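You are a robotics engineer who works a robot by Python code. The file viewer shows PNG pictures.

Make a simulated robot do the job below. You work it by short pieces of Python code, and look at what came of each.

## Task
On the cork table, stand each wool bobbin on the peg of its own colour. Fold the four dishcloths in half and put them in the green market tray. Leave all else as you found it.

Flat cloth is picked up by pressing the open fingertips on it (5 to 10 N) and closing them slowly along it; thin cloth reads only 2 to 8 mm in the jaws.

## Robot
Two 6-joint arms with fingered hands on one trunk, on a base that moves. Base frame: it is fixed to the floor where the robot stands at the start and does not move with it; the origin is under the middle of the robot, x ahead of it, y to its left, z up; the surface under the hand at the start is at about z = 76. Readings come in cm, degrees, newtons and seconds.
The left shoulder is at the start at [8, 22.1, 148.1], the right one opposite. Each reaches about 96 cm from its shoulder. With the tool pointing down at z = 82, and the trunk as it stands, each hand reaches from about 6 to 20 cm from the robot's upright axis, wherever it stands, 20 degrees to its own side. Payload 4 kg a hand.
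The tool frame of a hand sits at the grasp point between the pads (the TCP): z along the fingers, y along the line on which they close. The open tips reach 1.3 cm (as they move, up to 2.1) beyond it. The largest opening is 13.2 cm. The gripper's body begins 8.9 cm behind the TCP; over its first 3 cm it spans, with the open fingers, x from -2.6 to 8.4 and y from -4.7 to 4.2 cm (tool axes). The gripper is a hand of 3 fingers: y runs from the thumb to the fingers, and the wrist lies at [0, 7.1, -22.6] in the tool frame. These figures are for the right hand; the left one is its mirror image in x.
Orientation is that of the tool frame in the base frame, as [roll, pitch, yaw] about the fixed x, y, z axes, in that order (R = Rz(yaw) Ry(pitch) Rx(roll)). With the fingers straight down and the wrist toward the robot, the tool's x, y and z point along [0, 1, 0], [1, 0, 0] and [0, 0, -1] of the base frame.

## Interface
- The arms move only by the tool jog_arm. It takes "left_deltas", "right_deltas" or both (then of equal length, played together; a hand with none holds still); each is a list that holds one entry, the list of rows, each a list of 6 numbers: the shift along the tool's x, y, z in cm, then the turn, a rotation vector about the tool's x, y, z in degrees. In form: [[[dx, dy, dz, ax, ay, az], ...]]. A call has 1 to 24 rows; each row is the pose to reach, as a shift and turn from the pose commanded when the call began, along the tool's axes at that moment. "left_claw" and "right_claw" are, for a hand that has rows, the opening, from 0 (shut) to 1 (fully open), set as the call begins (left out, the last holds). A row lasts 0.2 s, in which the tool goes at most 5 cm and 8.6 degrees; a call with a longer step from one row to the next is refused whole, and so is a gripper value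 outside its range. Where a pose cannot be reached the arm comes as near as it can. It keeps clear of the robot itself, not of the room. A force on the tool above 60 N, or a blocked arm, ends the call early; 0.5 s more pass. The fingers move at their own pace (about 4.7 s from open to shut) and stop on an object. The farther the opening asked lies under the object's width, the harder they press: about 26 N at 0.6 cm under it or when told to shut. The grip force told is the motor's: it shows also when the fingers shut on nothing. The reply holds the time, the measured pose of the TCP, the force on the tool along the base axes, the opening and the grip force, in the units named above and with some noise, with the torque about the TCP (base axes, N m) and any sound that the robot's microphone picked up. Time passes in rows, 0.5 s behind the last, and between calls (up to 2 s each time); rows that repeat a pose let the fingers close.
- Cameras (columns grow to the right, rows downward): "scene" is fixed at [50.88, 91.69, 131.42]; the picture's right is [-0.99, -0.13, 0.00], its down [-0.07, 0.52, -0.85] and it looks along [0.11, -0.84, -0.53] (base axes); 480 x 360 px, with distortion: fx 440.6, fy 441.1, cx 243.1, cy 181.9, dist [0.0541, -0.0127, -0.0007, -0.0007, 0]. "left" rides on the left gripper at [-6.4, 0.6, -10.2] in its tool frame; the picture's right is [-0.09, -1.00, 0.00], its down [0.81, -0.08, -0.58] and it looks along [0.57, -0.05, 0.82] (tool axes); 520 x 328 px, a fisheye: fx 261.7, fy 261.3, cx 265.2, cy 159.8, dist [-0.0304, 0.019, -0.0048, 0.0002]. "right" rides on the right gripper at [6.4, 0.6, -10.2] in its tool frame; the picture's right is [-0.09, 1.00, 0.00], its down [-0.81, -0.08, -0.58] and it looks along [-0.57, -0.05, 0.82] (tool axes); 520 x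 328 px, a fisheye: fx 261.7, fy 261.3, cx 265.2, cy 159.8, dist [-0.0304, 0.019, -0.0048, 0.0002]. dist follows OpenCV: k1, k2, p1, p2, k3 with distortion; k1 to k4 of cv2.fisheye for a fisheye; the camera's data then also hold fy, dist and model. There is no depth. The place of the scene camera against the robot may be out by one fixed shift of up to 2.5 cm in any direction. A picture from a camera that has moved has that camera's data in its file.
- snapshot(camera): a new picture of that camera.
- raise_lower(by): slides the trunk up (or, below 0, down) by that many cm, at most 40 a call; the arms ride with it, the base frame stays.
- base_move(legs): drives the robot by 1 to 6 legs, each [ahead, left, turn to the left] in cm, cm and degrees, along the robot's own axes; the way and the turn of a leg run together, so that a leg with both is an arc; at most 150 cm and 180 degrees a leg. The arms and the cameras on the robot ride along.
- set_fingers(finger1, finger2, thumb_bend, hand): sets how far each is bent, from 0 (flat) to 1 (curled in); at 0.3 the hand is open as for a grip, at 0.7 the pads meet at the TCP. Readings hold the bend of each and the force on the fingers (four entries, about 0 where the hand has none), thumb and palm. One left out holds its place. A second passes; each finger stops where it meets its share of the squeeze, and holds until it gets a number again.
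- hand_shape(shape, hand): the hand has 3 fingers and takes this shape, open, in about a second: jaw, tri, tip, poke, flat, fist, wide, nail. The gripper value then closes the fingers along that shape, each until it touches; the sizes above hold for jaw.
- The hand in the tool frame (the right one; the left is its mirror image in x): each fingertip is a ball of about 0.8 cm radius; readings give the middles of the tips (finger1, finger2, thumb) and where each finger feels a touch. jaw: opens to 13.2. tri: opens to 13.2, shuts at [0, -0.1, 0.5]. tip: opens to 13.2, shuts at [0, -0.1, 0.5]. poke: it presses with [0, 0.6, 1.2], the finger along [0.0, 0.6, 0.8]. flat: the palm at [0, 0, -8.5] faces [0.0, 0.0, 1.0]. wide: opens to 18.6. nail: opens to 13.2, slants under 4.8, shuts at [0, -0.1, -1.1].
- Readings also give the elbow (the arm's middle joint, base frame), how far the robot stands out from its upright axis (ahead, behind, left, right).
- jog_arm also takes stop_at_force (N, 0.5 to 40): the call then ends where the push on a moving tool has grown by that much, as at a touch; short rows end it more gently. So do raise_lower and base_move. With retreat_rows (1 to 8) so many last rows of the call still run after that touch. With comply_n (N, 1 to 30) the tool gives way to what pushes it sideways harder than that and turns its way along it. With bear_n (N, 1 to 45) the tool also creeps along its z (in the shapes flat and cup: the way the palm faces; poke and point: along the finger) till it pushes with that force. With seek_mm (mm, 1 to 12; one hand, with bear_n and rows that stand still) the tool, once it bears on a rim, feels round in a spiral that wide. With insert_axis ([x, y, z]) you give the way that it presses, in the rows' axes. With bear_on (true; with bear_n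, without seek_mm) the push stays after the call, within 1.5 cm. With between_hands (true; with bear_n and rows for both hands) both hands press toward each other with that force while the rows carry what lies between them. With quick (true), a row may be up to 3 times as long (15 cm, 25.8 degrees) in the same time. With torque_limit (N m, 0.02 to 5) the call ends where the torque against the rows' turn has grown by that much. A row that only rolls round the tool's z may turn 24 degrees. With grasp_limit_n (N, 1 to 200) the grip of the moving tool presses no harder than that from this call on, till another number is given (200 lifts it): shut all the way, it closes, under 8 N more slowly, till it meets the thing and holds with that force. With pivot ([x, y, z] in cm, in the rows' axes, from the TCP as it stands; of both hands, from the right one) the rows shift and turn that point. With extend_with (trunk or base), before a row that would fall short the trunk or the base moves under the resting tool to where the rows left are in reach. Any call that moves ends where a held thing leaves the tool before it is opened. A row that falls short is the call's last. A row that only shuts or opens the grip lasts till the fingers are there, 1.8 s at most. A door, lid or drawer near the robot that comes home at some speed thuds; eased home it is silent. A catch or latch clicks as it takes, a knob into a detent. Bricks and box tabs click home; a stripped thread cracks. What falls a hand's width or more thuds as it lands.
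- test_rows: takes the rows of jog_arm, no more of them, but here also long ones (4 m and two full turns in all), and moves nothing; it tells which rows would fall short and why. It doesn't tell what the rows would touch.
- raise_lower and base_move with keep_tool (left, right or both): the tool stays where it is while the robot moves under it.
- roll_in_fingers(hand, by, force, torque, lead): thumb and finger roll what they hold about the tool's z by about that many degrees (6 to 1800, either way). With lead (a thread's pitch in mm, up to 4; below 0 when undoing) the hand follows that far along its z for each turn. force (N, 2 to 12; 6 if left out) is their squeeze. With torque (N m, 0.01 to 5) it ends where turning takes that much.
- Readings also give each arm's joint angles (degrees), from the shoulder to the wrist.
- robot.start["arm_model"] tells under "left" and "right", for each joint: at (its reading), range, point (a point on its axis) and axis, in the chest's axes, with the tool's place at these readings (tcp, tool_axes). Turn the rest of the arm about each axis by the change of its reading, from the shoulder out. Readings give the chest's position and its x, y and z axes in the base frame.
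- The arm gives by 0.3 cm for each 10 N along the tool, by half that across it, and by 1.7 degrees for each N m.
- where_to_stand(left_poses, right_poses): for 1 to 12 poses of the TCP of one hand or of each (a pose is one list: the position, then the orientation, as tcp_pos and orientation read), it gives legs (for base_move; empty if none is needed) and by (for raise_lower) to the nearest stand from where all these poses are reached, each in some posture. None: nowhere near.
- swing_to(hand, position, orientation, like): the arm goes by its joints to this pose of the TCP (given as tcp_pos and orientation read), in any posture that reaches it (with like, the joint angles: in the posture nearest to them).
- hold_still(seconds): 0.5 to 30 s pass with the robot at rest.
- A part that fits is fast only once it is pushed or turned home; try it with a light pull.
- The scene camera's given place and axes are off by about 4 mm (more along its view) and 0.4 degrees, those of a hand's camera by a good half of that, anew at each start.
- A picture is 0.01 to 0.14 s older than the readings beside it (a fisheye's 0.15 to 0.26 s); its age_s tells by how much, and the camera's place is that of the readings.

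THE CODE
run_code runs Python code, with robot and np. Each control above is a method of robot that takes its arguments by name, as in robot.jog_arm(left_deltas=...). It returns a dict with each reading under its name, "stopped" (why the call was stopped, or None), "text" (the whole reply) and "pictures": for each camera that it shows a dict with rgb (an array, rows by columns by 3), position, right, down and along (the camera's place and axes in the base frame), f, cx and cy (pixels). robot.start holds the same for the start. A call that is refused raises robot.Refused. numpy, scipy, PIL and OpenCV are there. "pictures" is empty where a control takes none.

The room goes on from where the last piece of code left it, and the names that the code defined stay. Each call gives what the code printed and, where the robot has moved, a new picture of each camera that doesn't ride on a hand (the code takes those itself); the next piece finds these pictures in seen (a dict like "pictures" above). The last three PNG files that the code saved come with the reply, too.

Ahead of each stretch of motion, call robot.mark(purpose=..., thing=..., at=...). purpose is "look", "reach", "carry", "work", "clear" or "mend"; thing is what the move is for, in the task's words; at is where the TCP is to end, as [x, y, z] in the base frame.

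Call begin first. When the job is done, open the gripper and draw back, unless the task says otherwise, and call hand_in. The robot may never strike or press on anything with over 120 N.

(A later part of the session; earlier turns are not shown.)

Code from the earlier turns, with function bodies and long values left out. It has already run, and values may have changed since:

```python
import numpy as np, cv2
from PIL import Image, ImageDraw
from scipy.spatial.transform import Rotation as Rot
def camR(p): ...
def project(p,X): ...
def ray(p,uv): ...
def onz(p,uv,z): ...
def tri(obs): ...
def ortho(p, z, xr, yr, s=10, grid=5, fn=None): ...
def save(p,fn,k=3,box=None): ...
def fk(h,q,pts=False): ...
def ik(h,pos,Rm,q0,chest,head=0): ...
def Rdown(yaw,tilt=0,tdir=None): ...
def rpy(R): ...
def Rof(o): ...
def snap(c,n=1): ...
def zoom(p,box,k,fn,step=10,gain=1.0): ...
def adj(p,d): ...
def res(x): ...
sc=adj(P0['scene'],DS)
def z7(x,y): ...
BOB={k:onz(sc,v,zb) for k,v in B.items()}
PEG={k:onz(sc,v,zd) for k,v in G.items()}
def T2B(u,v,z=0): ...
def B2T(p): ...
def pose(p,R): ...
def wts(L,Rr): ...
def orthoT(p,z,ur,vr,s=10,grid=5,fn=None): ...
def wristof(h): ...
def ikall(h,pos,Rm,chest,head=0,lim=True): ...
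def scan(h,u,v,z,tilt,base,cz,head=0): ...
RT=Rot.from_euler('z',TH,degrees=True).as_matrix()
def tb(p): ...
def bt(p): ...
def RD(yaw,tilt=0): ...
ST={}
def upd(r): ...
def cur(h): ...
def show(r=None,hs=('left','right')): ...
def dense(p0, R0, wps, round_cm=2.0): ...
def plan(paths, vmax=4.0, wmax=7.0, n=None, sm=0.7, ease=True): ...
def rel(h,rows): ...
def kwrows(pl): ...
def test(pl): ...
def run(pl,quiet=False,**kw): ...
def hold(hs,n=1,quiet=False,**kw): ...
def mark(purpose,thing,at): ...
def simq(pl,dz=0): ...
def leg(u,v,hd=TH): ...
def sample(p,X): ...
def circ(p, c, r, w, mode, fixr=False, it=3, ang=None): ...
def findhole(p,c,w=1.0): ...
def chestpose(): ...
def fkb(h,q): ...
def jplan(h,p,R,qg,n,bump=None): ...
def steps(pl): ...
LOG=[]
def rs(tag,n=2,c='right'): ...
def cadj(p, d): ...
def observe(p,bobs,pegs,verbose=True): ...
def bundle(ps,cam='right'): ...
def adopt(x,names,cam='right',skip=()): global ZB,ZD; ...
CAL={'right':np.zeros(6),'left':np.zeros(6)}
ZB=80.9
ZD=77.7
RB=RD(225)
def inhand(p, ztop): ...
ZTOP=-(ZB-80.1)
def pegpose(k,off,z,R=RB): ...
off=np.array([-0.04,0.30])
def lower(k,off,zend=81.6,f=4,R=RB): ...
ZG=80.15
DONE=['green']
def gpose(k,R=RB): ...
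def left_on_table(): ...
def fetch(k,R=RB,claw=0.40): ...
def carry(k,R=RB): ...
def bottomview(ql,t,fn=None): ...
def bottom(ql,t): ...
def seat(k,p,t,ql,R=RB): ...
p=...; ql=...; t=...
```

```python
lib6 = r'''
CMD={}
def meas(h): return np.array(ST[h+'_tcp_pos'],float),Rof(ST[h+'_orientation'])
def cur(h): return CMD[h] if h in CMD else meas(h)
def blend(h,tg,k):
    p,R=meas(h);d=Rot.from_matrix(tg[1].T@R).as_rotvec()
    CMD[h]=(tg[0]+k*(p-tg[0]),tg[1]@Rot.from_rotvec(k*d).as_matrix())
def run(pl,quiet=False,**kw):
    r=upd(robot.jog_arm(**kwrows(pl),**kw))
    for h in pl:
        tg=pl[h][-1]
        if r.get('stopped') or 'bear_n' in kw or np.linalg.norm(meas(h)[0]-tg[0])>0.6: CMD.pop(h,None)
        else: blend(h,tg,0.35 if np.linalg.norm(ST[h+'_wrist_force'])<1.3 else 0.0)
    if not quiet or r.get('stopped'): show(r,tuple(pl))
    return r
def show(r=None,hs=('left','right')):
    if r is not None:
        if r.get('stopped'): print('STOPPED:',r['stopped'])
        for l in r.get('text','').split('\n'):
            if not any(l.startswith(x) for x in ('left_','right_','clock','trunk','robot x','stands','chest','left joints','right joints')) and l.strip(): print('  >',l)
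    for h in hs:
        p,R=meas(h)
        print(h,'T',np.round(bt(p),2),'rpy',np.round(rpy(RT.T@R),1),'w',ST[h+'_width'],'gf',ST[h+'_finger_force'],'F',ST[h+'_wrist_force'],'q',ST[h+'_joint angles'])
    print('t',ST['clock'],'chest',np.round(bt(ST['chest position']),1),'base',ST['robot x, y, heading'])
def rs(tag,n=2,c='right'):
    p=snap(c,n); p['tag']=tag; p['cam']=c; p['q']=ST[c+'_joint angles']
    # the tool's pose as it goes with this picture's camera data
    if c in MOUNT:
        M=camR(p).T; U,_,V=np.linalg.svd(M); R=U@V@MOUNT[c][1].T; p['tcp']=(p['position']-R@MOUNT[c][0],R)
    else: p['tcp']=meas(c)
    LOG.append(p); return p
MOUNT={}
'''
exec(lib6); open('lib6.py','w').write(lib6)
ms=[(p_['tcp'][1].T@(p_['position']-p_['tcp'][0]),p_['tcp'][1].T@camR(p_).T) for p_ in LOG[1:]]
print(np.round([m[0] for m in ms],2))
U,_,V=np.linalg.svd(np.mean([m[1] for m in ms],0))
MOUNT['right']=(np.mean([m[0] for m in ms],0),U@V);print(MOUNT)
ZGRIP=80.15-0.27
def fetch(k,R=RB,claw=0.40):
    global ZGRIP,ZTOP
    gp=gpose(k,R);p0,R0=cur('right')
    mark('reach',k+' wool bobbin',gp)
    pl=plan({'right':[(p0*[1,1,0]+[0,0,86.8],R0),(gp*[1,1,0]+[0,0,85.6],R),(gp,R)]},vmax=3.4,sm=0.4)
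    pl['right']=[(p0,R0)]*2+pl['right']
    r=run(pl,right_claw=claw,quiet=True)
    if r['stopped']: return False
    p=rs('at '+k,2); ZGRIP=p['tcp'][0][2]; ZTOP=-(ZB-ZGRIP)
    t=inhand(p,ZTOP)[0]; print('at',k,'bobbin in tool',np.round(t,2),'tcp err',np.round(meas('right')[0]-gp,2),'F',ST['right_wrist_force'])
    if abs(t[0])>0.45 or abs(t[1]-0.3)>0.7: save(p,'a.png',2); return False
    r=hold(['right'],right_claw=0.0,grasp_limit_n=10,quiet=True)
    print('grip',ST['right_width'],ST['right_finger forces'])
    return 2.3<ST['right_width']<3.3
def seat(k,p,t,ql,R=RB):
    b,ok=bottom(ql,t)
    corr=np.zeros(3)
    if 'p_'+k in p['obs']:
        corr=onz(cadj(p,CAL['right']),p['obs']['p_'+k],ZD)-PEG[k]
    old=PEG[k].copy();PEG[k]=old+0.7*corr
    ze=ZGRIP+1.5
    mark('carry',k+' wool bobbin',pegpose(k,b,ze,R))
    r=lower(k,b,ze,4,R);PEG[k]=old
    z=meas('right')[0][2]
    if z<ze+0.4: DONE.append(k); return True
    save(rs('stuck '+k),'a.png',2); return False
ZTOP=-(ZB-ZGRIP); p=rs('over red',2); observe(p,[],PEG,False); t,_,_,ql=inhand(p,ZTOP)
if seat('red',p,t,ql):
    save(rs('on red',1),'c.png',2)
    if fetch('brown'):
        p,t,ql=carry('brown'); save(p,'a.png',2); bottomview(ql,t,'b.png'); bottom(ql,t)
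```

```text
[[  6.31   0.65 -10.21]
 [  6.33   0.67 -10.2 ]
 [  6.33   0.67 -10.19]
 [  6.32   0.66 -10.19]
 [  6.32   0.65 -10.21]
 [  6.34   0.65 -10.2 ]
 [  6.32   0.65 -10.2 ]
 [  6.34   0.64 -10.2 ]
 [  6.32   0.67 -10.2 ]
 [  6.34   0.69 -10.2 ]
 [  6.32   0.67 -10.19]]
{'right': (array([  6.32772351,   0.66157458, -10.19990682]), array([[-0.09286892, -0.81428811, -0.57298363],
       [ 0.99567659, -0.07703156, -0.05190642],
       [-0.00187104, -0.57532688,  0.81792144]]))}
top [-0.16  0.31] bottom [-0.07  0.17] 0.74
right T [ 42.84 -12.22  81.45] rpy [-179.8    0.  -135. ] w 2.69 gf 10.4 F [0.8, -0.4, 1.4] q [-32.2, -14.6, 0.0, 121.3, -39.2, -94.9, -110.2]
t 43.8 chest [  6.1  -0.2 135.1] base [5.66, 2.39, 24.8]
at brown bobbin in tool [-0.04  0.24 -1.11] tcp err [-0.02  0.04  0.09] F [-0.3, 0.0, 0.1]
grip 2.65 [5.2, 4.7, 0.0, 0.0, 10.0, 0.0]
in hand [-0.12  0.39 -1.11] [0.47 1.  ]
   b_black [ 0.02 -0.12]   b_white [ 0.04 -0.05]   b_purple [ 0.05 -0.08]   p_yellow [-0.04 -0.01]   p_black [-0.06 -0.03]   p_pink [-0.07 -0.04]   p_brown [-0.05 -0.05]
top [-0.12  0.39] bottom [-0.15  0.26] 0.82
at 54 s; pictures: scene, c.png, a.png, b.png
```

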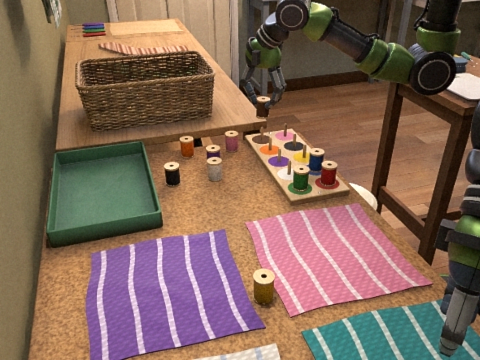

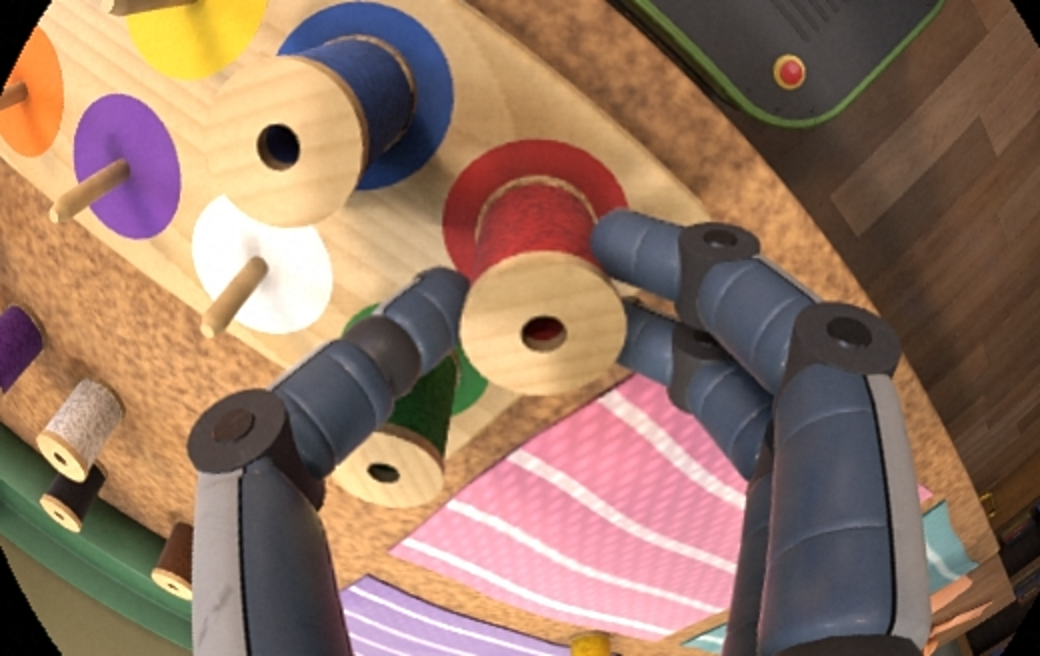

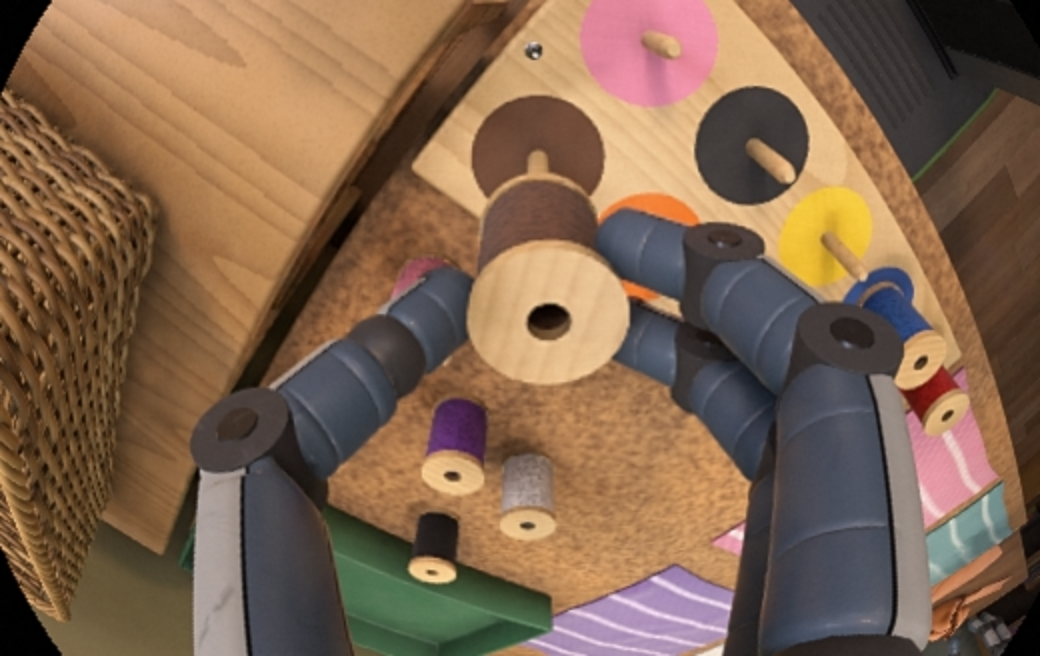

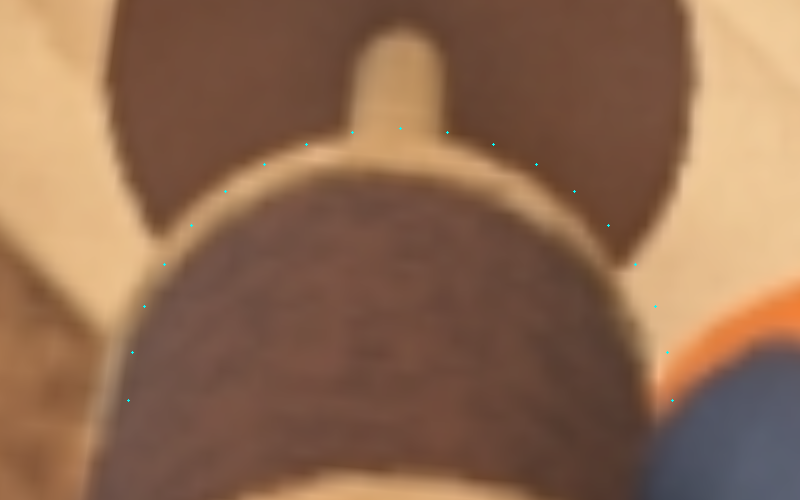

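```python
q_=inhand(LOG[2],-1)[3]
for nm,uv,xx in [('f distal',(1173,365),2.1),('f middle',(1350,513),2.2),('thumb middle',(290,660),1.0)]:
    v=ray(q_,np.array(uv)/3-.5);X=q_['position']+v*(xx-q_['position'][0])/v[0];print(nm,np.round(X,1))
BOB['pink']=tb([57.75,-36.95,ZB])
ok=seat('brown',p,t,ql)
if ok and fetch('black'):
    p,t,ql=carry('black'); save(p,'b.png',2)
    if seat('black',p,t,ql) and fetch('white'):
        p,t,ql=carry('white'); save(p,'a.png',2); bottomview(ql,t,'c.png'); bottom(ql,t)
```

```text
f distal [ 2.1 -4.8  2.3]
f middle [ 2.2 -5.3  5.5]
thumb middle [1.  5.6 5.3]
top [-0.12  0.39] bottom [-0.15  0.26] 0.82
right T [ 49.42 -37.57  81.8 ] rpy [-1.798e+02  1.000e-01 -1.350e+02] w 2.46 gf 10.0 F [0.5, 2.0, 2.2] q [19.2, -8.6, 0.0, 116.6, -17.3, -71.5, -153.7]
t 57.0 chest [  6.1  -0.2 135.1] base [5.66, 2.39, 24.8]
at black bobbin in tool [-0.05  0.26 -1.19] tcp err [-0.02  0.01  0.01] F [-0.5, -0.1, 0.2]
grip 2.63 [5.6, 5.1, 0.0, 0.0, 10.4, 0.1]
in hand [-0.09  0.39 -1.19] [0.47 1.  ]
   b_orange [-0.03 -0.11]   b_white [ 0.   -0.08]   b_pink [-0.01 -0.05]   p_white [-0.08 -0.04]   p_black [-0.09 -0.08]   p_pink [-0.1  -0.08]   p_brown [-0.09 -0.09]
top [-0.09  0.39] bottom [-0.02  0.31] 0.84
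right T [ 42.92 -31.22  81.67] rpy [-180.    -0.2 -135. ] w 2.6 gf 9.6 F [1.3, 0.6, 1.9] q [9.6, -20.9, 0.0, 126.5, -23.2, -72.7, -144.0]
t 70.0 chest [  6.1  -0.2 135.1] base [5.66, 2.39, 24.8]
at white bobbin in tool [ 0.06  0.29 -1.25] tcp err [ 0.02 -0.07 -0.05] F [-0.2, 0.3, 0.3]
grip 2.55 [4.2, 5.4, 0.1, 0.0, 9.4, 0.0]
in hand [-0.15  0.36 -1.25] [0.47 1.  ]
   b_orange [-0.2   0.11]   b_purple [-0.15  0.02]   b_pink [-0.12  0.13]   p_red [-0.13  0.06]   p_white [-0.12  0.04]   p_purple [-0.13  0.04]
top [-0.15  0.36] bottom [0.08 0.31] 0.78
at 78 s; pictures: scene, b.png, a.png, c.png
```

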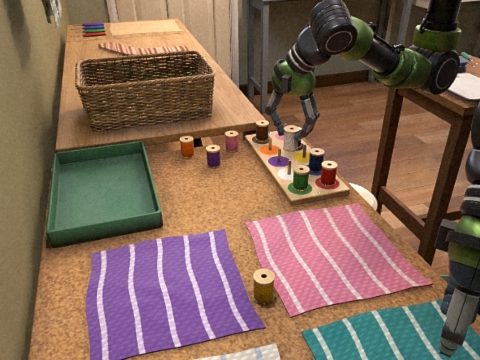

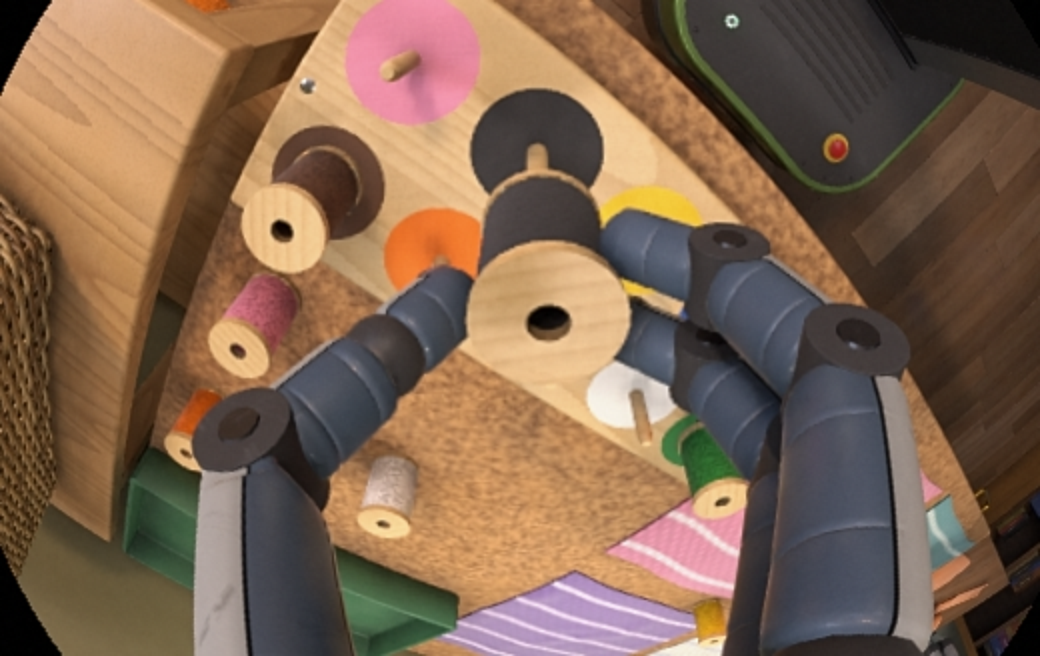

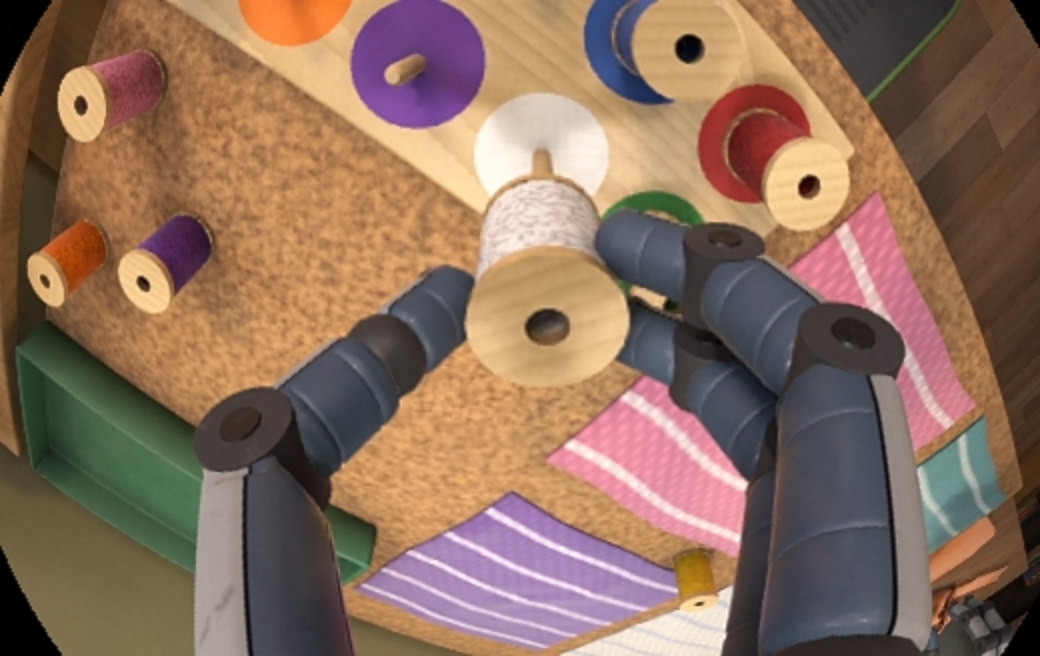

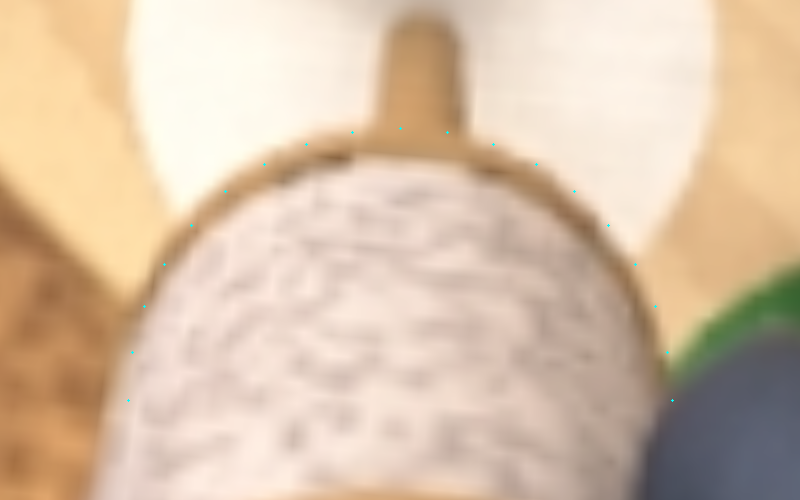

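```python
MODE='top'
def bottom(ql,t):
    guess=np.array([t[0]+0.03,t[1]-0.1])
    c=circ(ql,np.array([guess[0],-guess[1],-(ZTOP+4.6)]),1.59,0.2,MODE,True,ang=np.radians(np.linspace(-70,70,50)))
    if c is None: print('no bottom fit'); return guess,False
    b=np.array([c[0][0],-c[0][1]]); print('top',np.round(t[:2],2),'bottom',np.round(b,2),round(c[2],2))
    ok=c[2]>0.6 and np.linalg.norm(b-guess)<0.15
    return (b if ok else guess),ok
ok=seat('white',p,t,ql); MODE='hole'
if ok and fetch('pink'):
    p,t,ql=carry('pink'); save(p,'b.png',2)
    if seat('pink',p,t,ql) and fetch('purple',claw=0.38):
        p,t,ql=carry('purple'); save(p,'a.png',2); bottomview(ql,t,'c.png'); bottom(ql,t)
```

```text
top [-0.15  0.36] bottom [-0.13  0.3 ] 1.0
right T [ 49.44 -18.65  81.65] rpy [-179.9   -0.2 -135. ] w 2.48 gf 10.1 F [1.6, 0.4, 2.4] q [-15.6, -9.2, 0.0, 116.9, -34.4, -86.3, -123.5]
t 81.3 chest [  6.1  -0.2 135.1] base [5.66, 2.39, 24.8]
at pink bobbin in tool [-0.03  0.26 -1.25] tcp err [-0.02 -0.04 -0.05] F [-0.2, 0.0, 0.3]
grip 2.83 [3.5, 5.0, 0.0, 0.0, 8.1, 0.0]
in hand [-0.14  0.21 -1.25] [0.47 1.  ]
   b_purple [-0.03 -0.09]   p_purple [-0.1  -0.04]   p_pink [-0.1  -0.04]
top [-0.14  0.21] bottom [-0.09  0.1 ] 0.66
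right T [ 42.74 -37.4   81.67] rpy [ 179.9    0.2 -135. ] w 2.69 gf 10.0 F [2.5, -0.9, 2.7] q [23.8, -18.3, 0.0, 124.7, -14.4, -69.0, -157.7]
t 92.7 chest [  6.1  -0.2 135.1] base [5.66, 2.39, 24.8]
at purple bobbin in tool [ 0.03  0.19 -1.16] tcp err [-0.02  0.05  0.03] F [-0.3, -0.7, 0.4]
grip 2.63 [4.4, 4.7, 0.0, 0.0, 9.2, 0.0]
in hand [-0.14  0.33 -1.16] [0.47 1.  ]
   b_orange [-0.19  0.03]   p_red [-0.14  0.04]   p_blue [-0.13  0.02]   p_purple [-0.12  0.  ]   p_yellow [-0.13  0.  ]   p_orange [-0.14  0.01]
top [-0.14  0.33] bottom [-0.02  0.24] 0.76
at 101 s; pictures: scene, b.png, a.png, c.png
```

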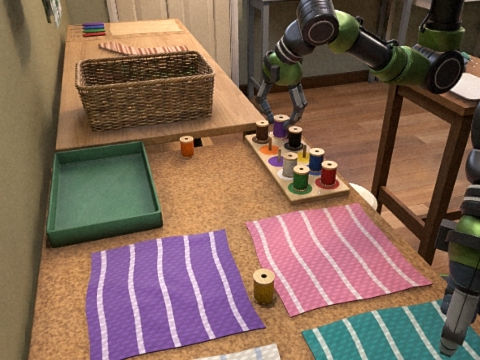

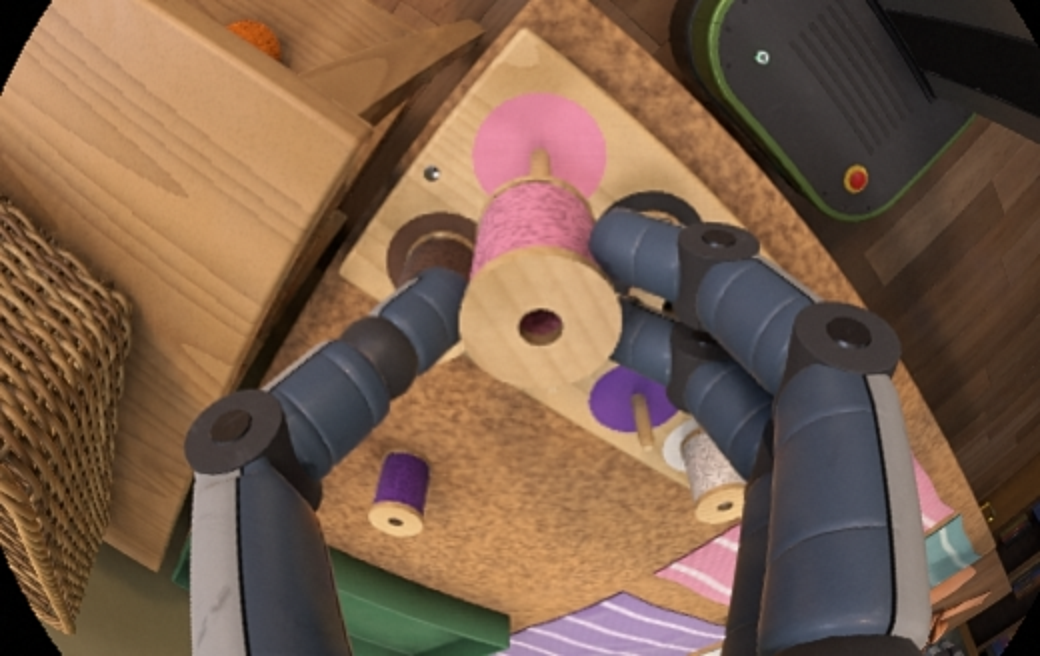

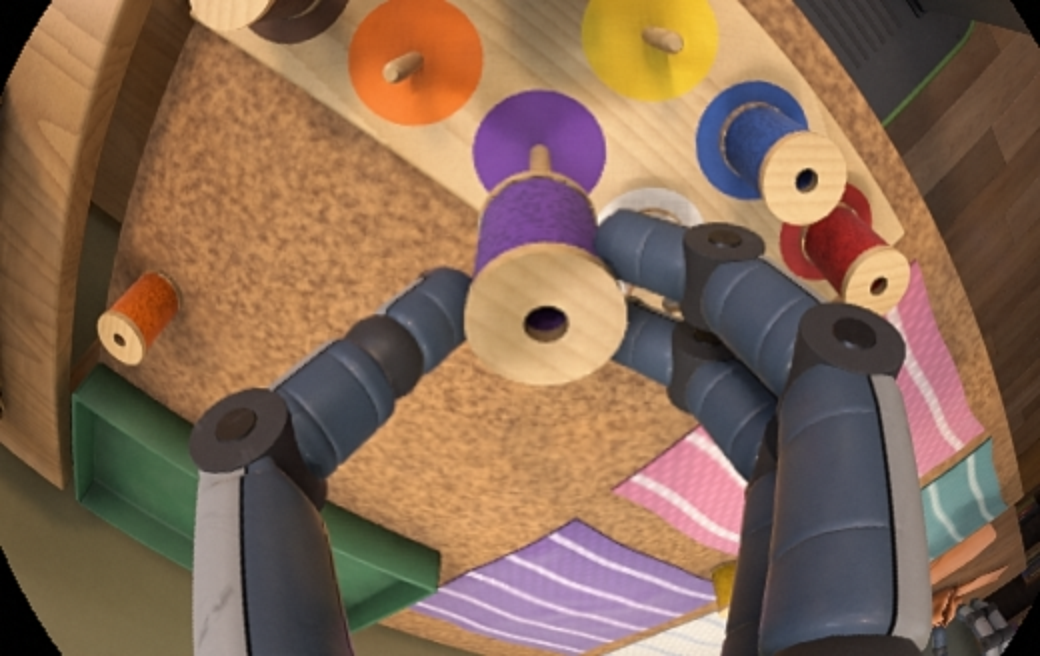

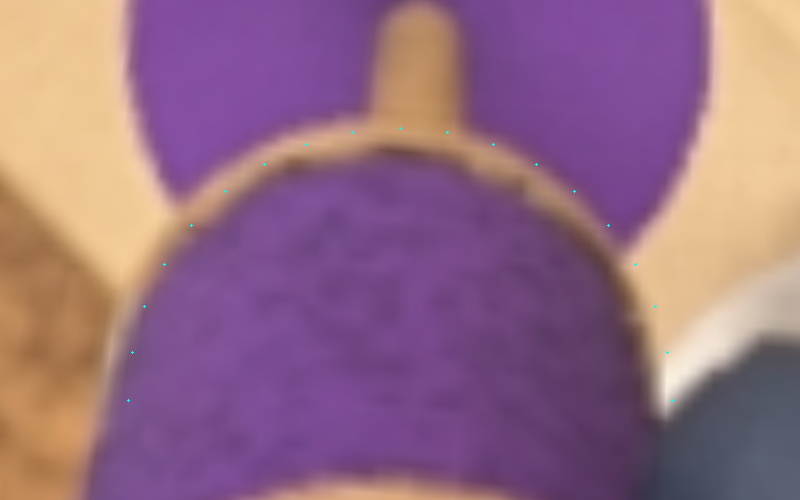

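```python
ok=seat('purple',p,t,ql)
if ok and fetch('orange'):
    p,t,ql=carry('orange'); save(p,'b.png',2); bottomview(ql,t,'c.png')
    ok=seat('orange',p,t,ql)
    save(rs('on orange',1),'a.png',2)
    RY=RD(255);gp=gpose('yellow',RY);p0,R0=cur('right')
    pl=plan({'right':[(p0*[1,1,0]+[0,0,86.8],R0),(gp*[1,1,0]+[0,0,85.6],RY),(gp,RY)]},vmax=3.4,sm=0.4)
    print(len(pl['right']));test(pl);simq({'right':pl['right'][-3:]})
```

```text
top [-0.14  0.33] bottom [-0.02  0.24] 0.76
right T [ 49.45 -24.84  81.71] rpy [ 179.8    0.2 -135. ] w 2.69 gf 10.3 F [1.4, -0.5, 1.4] q [-4.0, -10.9, 0.0, 118.6, -29.3, -80.4, -132.8]
t 104.2 chest [  6.1  -0.2 135.1] base [5.66, 2.39, 24.8]
at orange bobbin in tool [-0.17  0.21 -1.18] tcp err [-0.03 -0.06  0.01] F [0.4, -0.2, 0.3]
grip 2.68 [4.5, 5.3, 0.0, 0.0, 9.6, 0.0]
in hand [-0.1   0.39 -1.18] [0.46 1.  ]
   p_blue [-0.01  0.03]   p_yellow [-0.01  0.  ]   p_orange [-0.   -0.02]   p_brown [-0.01 -0.02]
top [-0.1   0.39] bottom [-0.02  0.22] 0.76
right T [ 49.52 -31.1   81.75] rpy [ 179.8    0.2 -135. ] w 2.72 gf 9.7 F [0.9, -1.7, 1.4] q [7.7, -10.5, 0.0, 118.4, -23.7, -75.5, -143.0]
t 116.6 chest [  6.1  -0.2 135.1] base [5.66, 2.38, 24.8]
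20
test: every row is in reach
right fingertips at the last pose, as now bent (base frame): [[53.8, 39.6, 79.9], [53.4, 41.9, 79.8], [57.7, 41.4, 79.9]]
r [67.6 14.3 83.3] [ -39   39   53  -34  -70 -120] 0.0
r [67.6 14.3 81.1] [ -39   39   48  -35  -66 -118] 0.0
r [67.6 14.3 80.2] [ -39   40   46  -35  -65 -116] 0.0
at 117 s; pictures: scene, b.png, c.png, a.png
```

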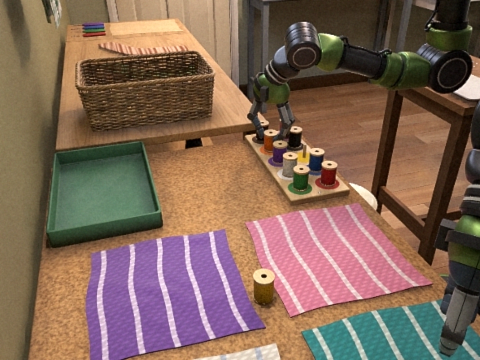

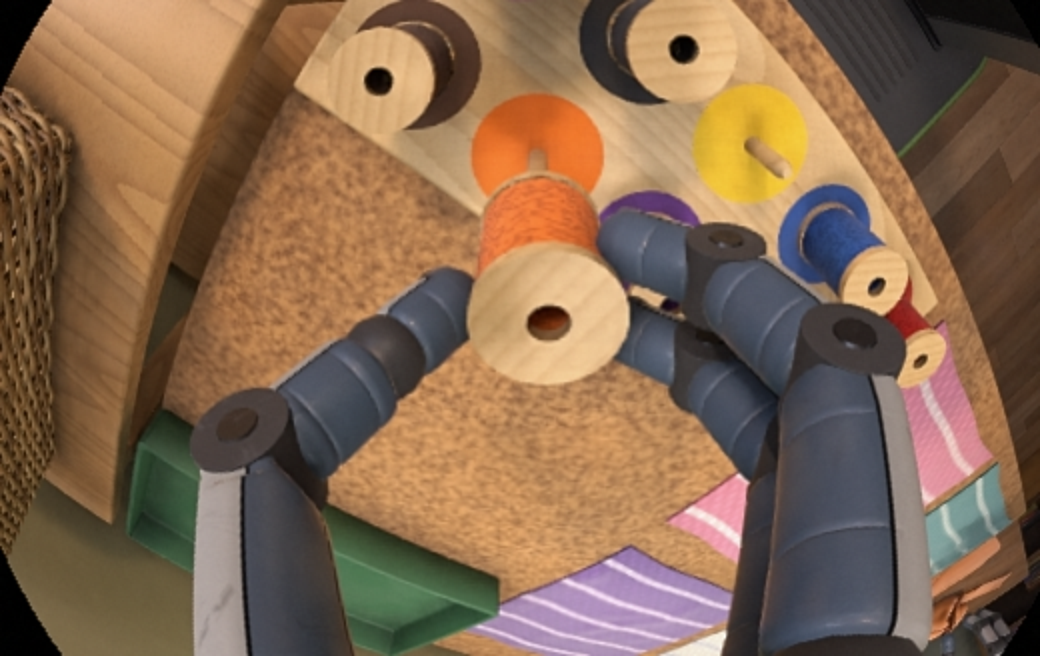

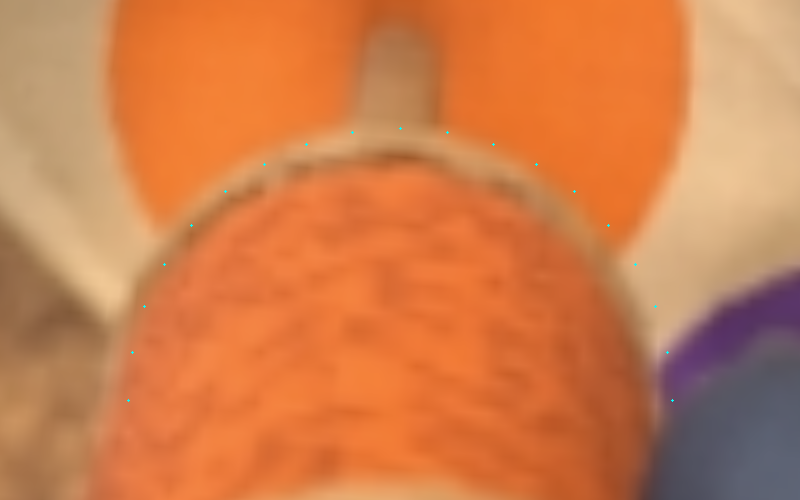

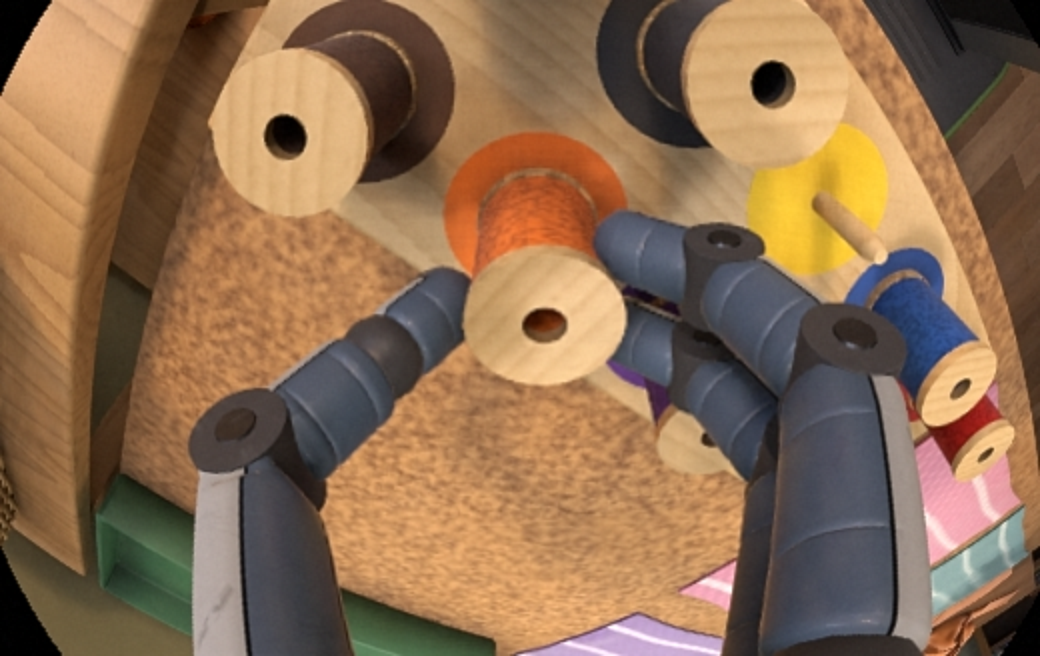

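```python
if fetch('yellow',RY,0.42):
    p,t,ql=carry('yellow'); save(p,'a.png',2); bottomview(ql,t,'c.png'); bottom(ql,t)
```

```text
at yellow bobbin in tool [ 0.18  0.47 -1.08] tcp err [0.09 0.07 0.11] F [0.0, -0.5, 0.1]
grip 2.56 [5.3, 2.9, 0.0, 0.0, 7.8, 0.0]
in hand [ 0.06  0.3  -1.08] [0.47 1.  ]
   p_purple [ 0.   -0.11]   p_yellow [-0.   -0.05]   p_orange [-0.02 -0.06]   p_brown [-0.03 -0.03]
top [0.06 0.3 ] bottom [0.2  0.27] 0.84
at 130 s; pictures: scene, a.png, c.png
```

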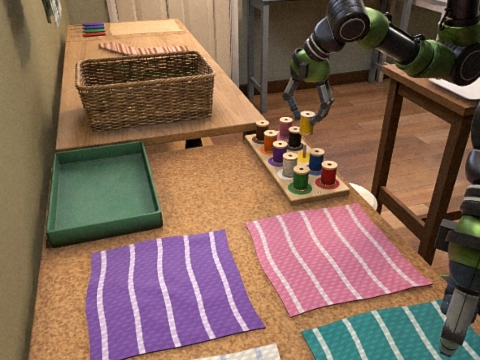

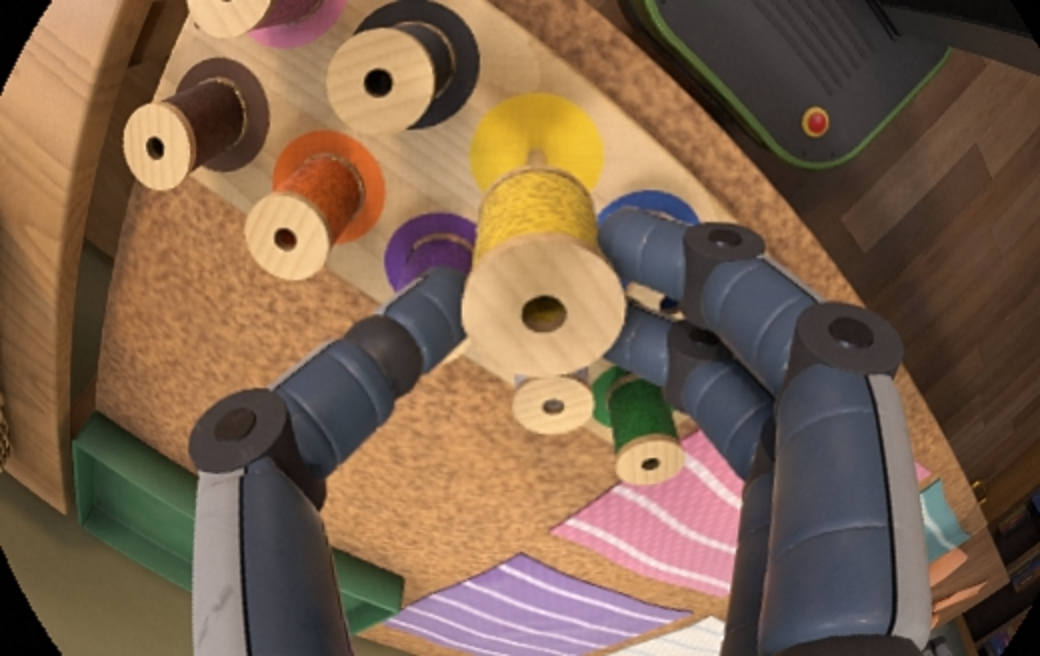

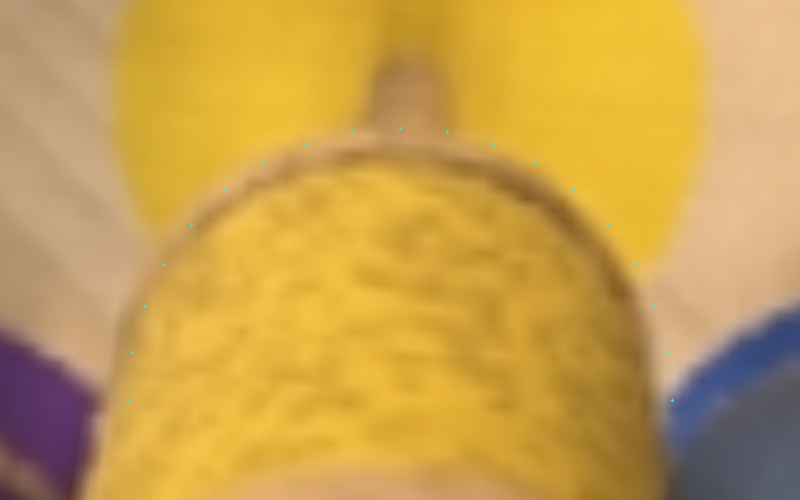

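```python
_b=bottom
bottom=lambda ql,t:(np.array([0.05,0.23]),True)
ok=seat('yellow',p,t,ql); bottom=_b
save(rs('on yellow',1),'a.png',2)
print(DONE)
pl_=rs('left park',3,'left')
# table height from cloth corners seen by the right camera in several views
hv=LOG[1];hg=LOG[2];og=[p_ for p_ in LOG if p_['tag']=='over green'][0];r1=LOG[0]
A=lambda p_:cadj(p_,CAL['right'])
k3=lambda x,y:(x/3-.5,y/3-.5)
for nm,obs in [('purple near right',[(A(hv),k3(878,207)),(A(hg),k3(925,332)),(A(og),k3(652,684)),(A(r1),k3(668,45))]),
               ('pink far right',[(A(hv),k3(939,122)),(A(hg),k3(1021,201)),(A(og),k3(694,629)),(A(r1),k3(567,77))]),
               ('pink near right',[(A(hv),k3(1534,186)),(A(og),k3(1216,155)),(A(r1),k3(150,190))]),
               ('purple far right',[(A(hg),k3(495,745)),(A(r1),k3(1254,60))]),
               ('tray rim near left',[(A(hv),k3(596,388)),(A(r1),k3(980,143))]),
               ('tray rim far right',[(A(hv),k3(25,343)),(sc,k3(165,461))]),
               ('tray rim near right',[(A(hv),k3(82,18)),(A(r1),k3(956,709)),(sc,k3(428,427))]),
               ('tray rim far left',[(A(r1),k3(1398,180)),(sc,k3(143,698))])]:
    X,e=tri(obs);print(nm,np.round(bt(X),2),e)
orthoT(A(hv),76.6,(30,110),(-50,55),s=12,fn='b.png')
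orthoT(pl_,76.6,(30,110),(-50,55),s=12,fn='c.png')
```

```text
right T [ 42.98 -24.82  81.8 ] rpy [ 1.799e+02  1.000e-01 -1.352e+02] w 2.62 gf 7.6 F [0.1, 0.8, 0.7] q [-5.3, -21.1, 0.0, 126.9, -30.3, -79.5, -130.6]
t 133.2 chest [  6.1  -0.2 135.1] base [5.66, 2.39, 24.8]
['green', 'blue', 'red', 'brown', 'black', 'white', 'pink', 'purple', 'orange', 'yellow']
purple near right [68.49 -4.66 76.75] [array([ 0.08, -0.24]), array([-0.11,  0.57]), array([-0.27, -0.17]), array([-0.16, -0.21])]
pink far right [64.18 -5.34 76.95] [array([-0.54, -0.06]), array([0.92, 0.92]), array([-0.04, -0.36]), array([-0.15,  0.16])]
pink near right [47.91 -3.73 89.08] [array([ -40.5 , -100.61]), array([-11.15, 164.95]), array([-23.99,   6.66])]
purple far right [93.93 -5.32 76.51] [array([-0.37,  0.  ]), array([-0.16, -0.34])]
tray rim near left [80.15 -9.26 81.27] [array([ 3.07, -0.41]), array([2.24, 2.62])]
tray rim far right [100.99 -41.48  79.71] [array([ 0.81, -0.53]), array([-0.47, -0.69])]
tray rim near right [ 80.28 -41.81  79.66] [array([ 1.35, -1.44]), array([ 0.26, -1.06]), array([-0.86, -1.29])]
tray rim far left [100.97  -9.63  79.58] [array([-0.46, -0.34]), array([-0.38, -0.27])]
at 133 s; pictures: scene, a.png, b.png, c.png
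```

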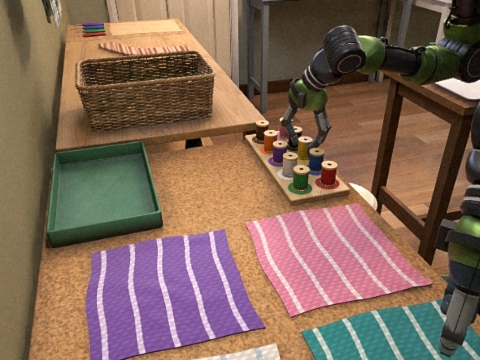

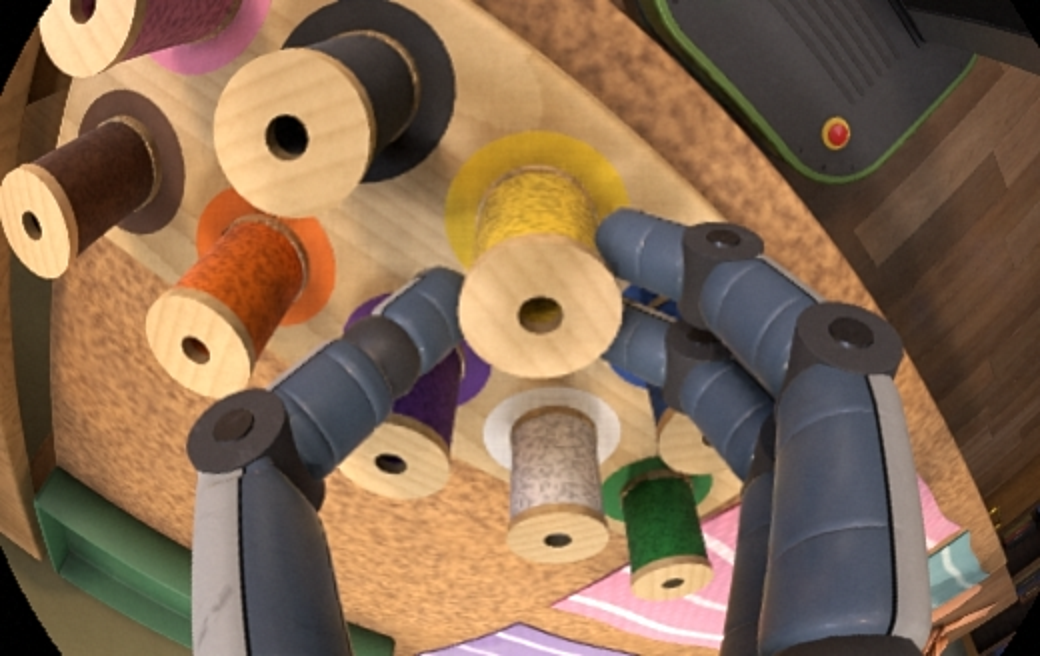

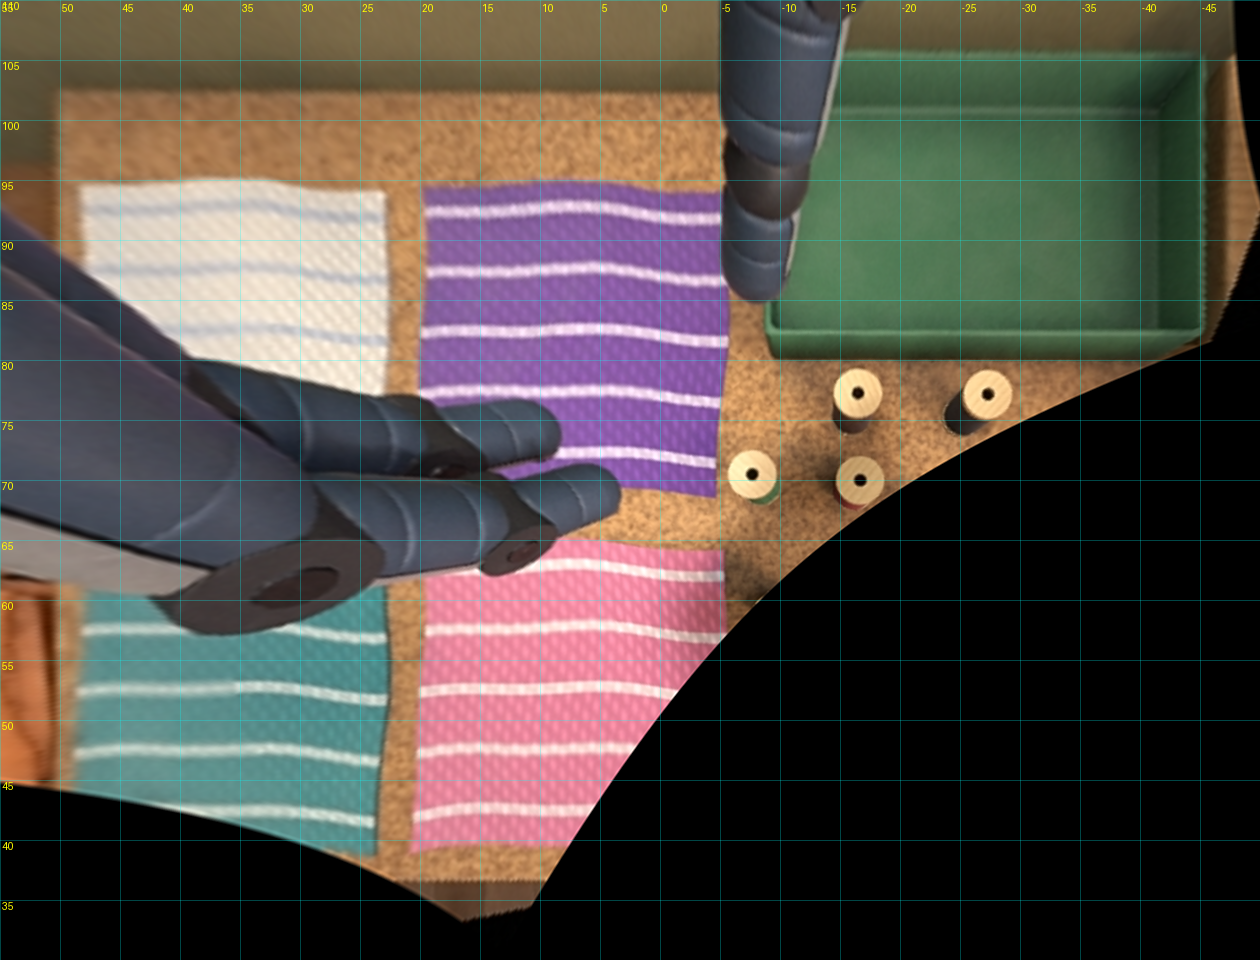

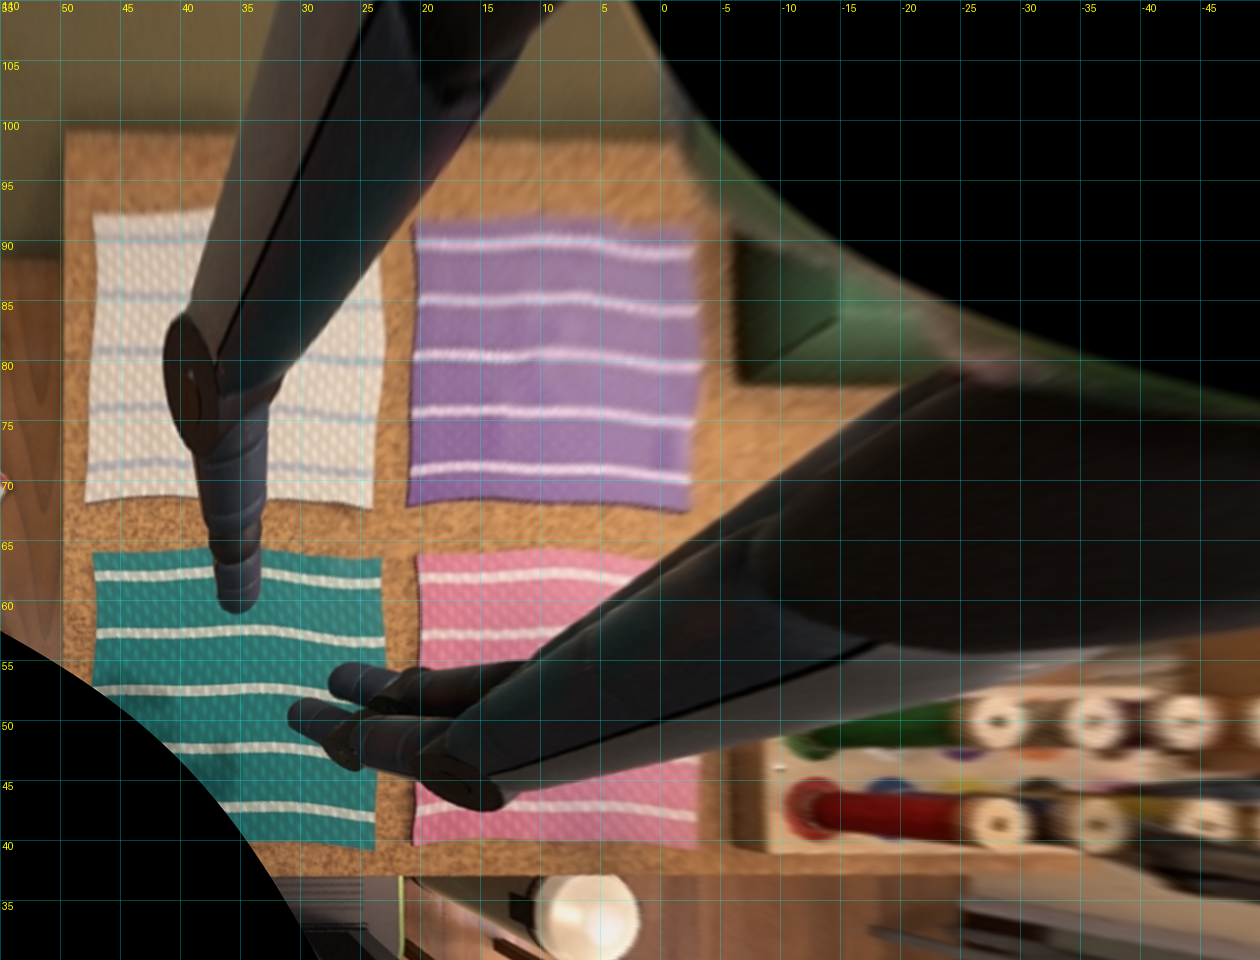

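```python
p0,R0=cur('right');l0,L0=cur('left')
RR=RD(270);RL=RD(282)
gR=tb([51.7,-3.0,80.0]);gL=tb([52.45,17.3,80.0])
pl=plan({'right':[(p0*[1,1,0]+[0,0,87.2],R0),(tb([50.5,-6,86.6]),RD(266)),(gR,RR)],
         'left':[(l0+tb([0,-3,0]),RD(306)),(tb([52.4,19.5,84.5]),RD(286)),(gL,RL)]},vmax=3.4,sm=0.45)
pl['right']=[(p0,R0)]*2+pl['right'];pl['left']=[(l0,L0)]*2+pl['left']
steps(pl);tr=test(pl)
if 'every row' in tr['text']:
    mark('reach','pink dishcloth',gR-[0,0,2])
    r=run(pl,right_claw=0.38,left_claw=0.38)
    pr=rs('pink hover',2);pL=rs('pink hover',2,'left')
    save(pr,'a.png',2);save(pL,'b.png',2)
    Image.fromarray(np.hstack([np.array(orthoT(A(pr),76.7,(36,68),(-12,26),s=18,grid=2)),np.array(orthoT(pL,76.7,(36,68),(-12,26),s=18,grid=2))])).save('c.png')
```

```text
right max step 3.13 6.34
left max step 2.14 3.09
test: every row is in reach
left fingertips at the last pose, as now bent (base frame): [[37.5, 36.8, 79.4], [38.9, 34.9, 79.4], [43.0, 39.3, 79.5]]
right fingertips at the last pose, as now bent (base frame): [[46.8, 16.7, 79.5], [46.0, 19.0, 79.5], [50.3, 19.6, 79.6]]
right T [51.66 -2.99 79.96] rpy [ 1.799e+02  1.000e-01 -9.010e+01] w 5.0 gf 0.0 F [0.1, -0.3, 0.5] q [-31.9, -2.8, 0.0, 107.7, -21.2, -70.8, -146.8]
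left T [52.43 17.28 79.99] rpy [-1.799e+02  1.000e-01 -7.780e+01] w 5.0 gf 0.0 F [-0.7, -0.1, -0.5] q [-11.4, -8.6, 0.0, 113.6, -16.0, -68.0, -155.7]
t 137.2 chest [  6.1  -0.2 135.1] base [5.66, 2.39, 24.8]
at 137 s; pictures: scene, a.png, b.png, c.png
```

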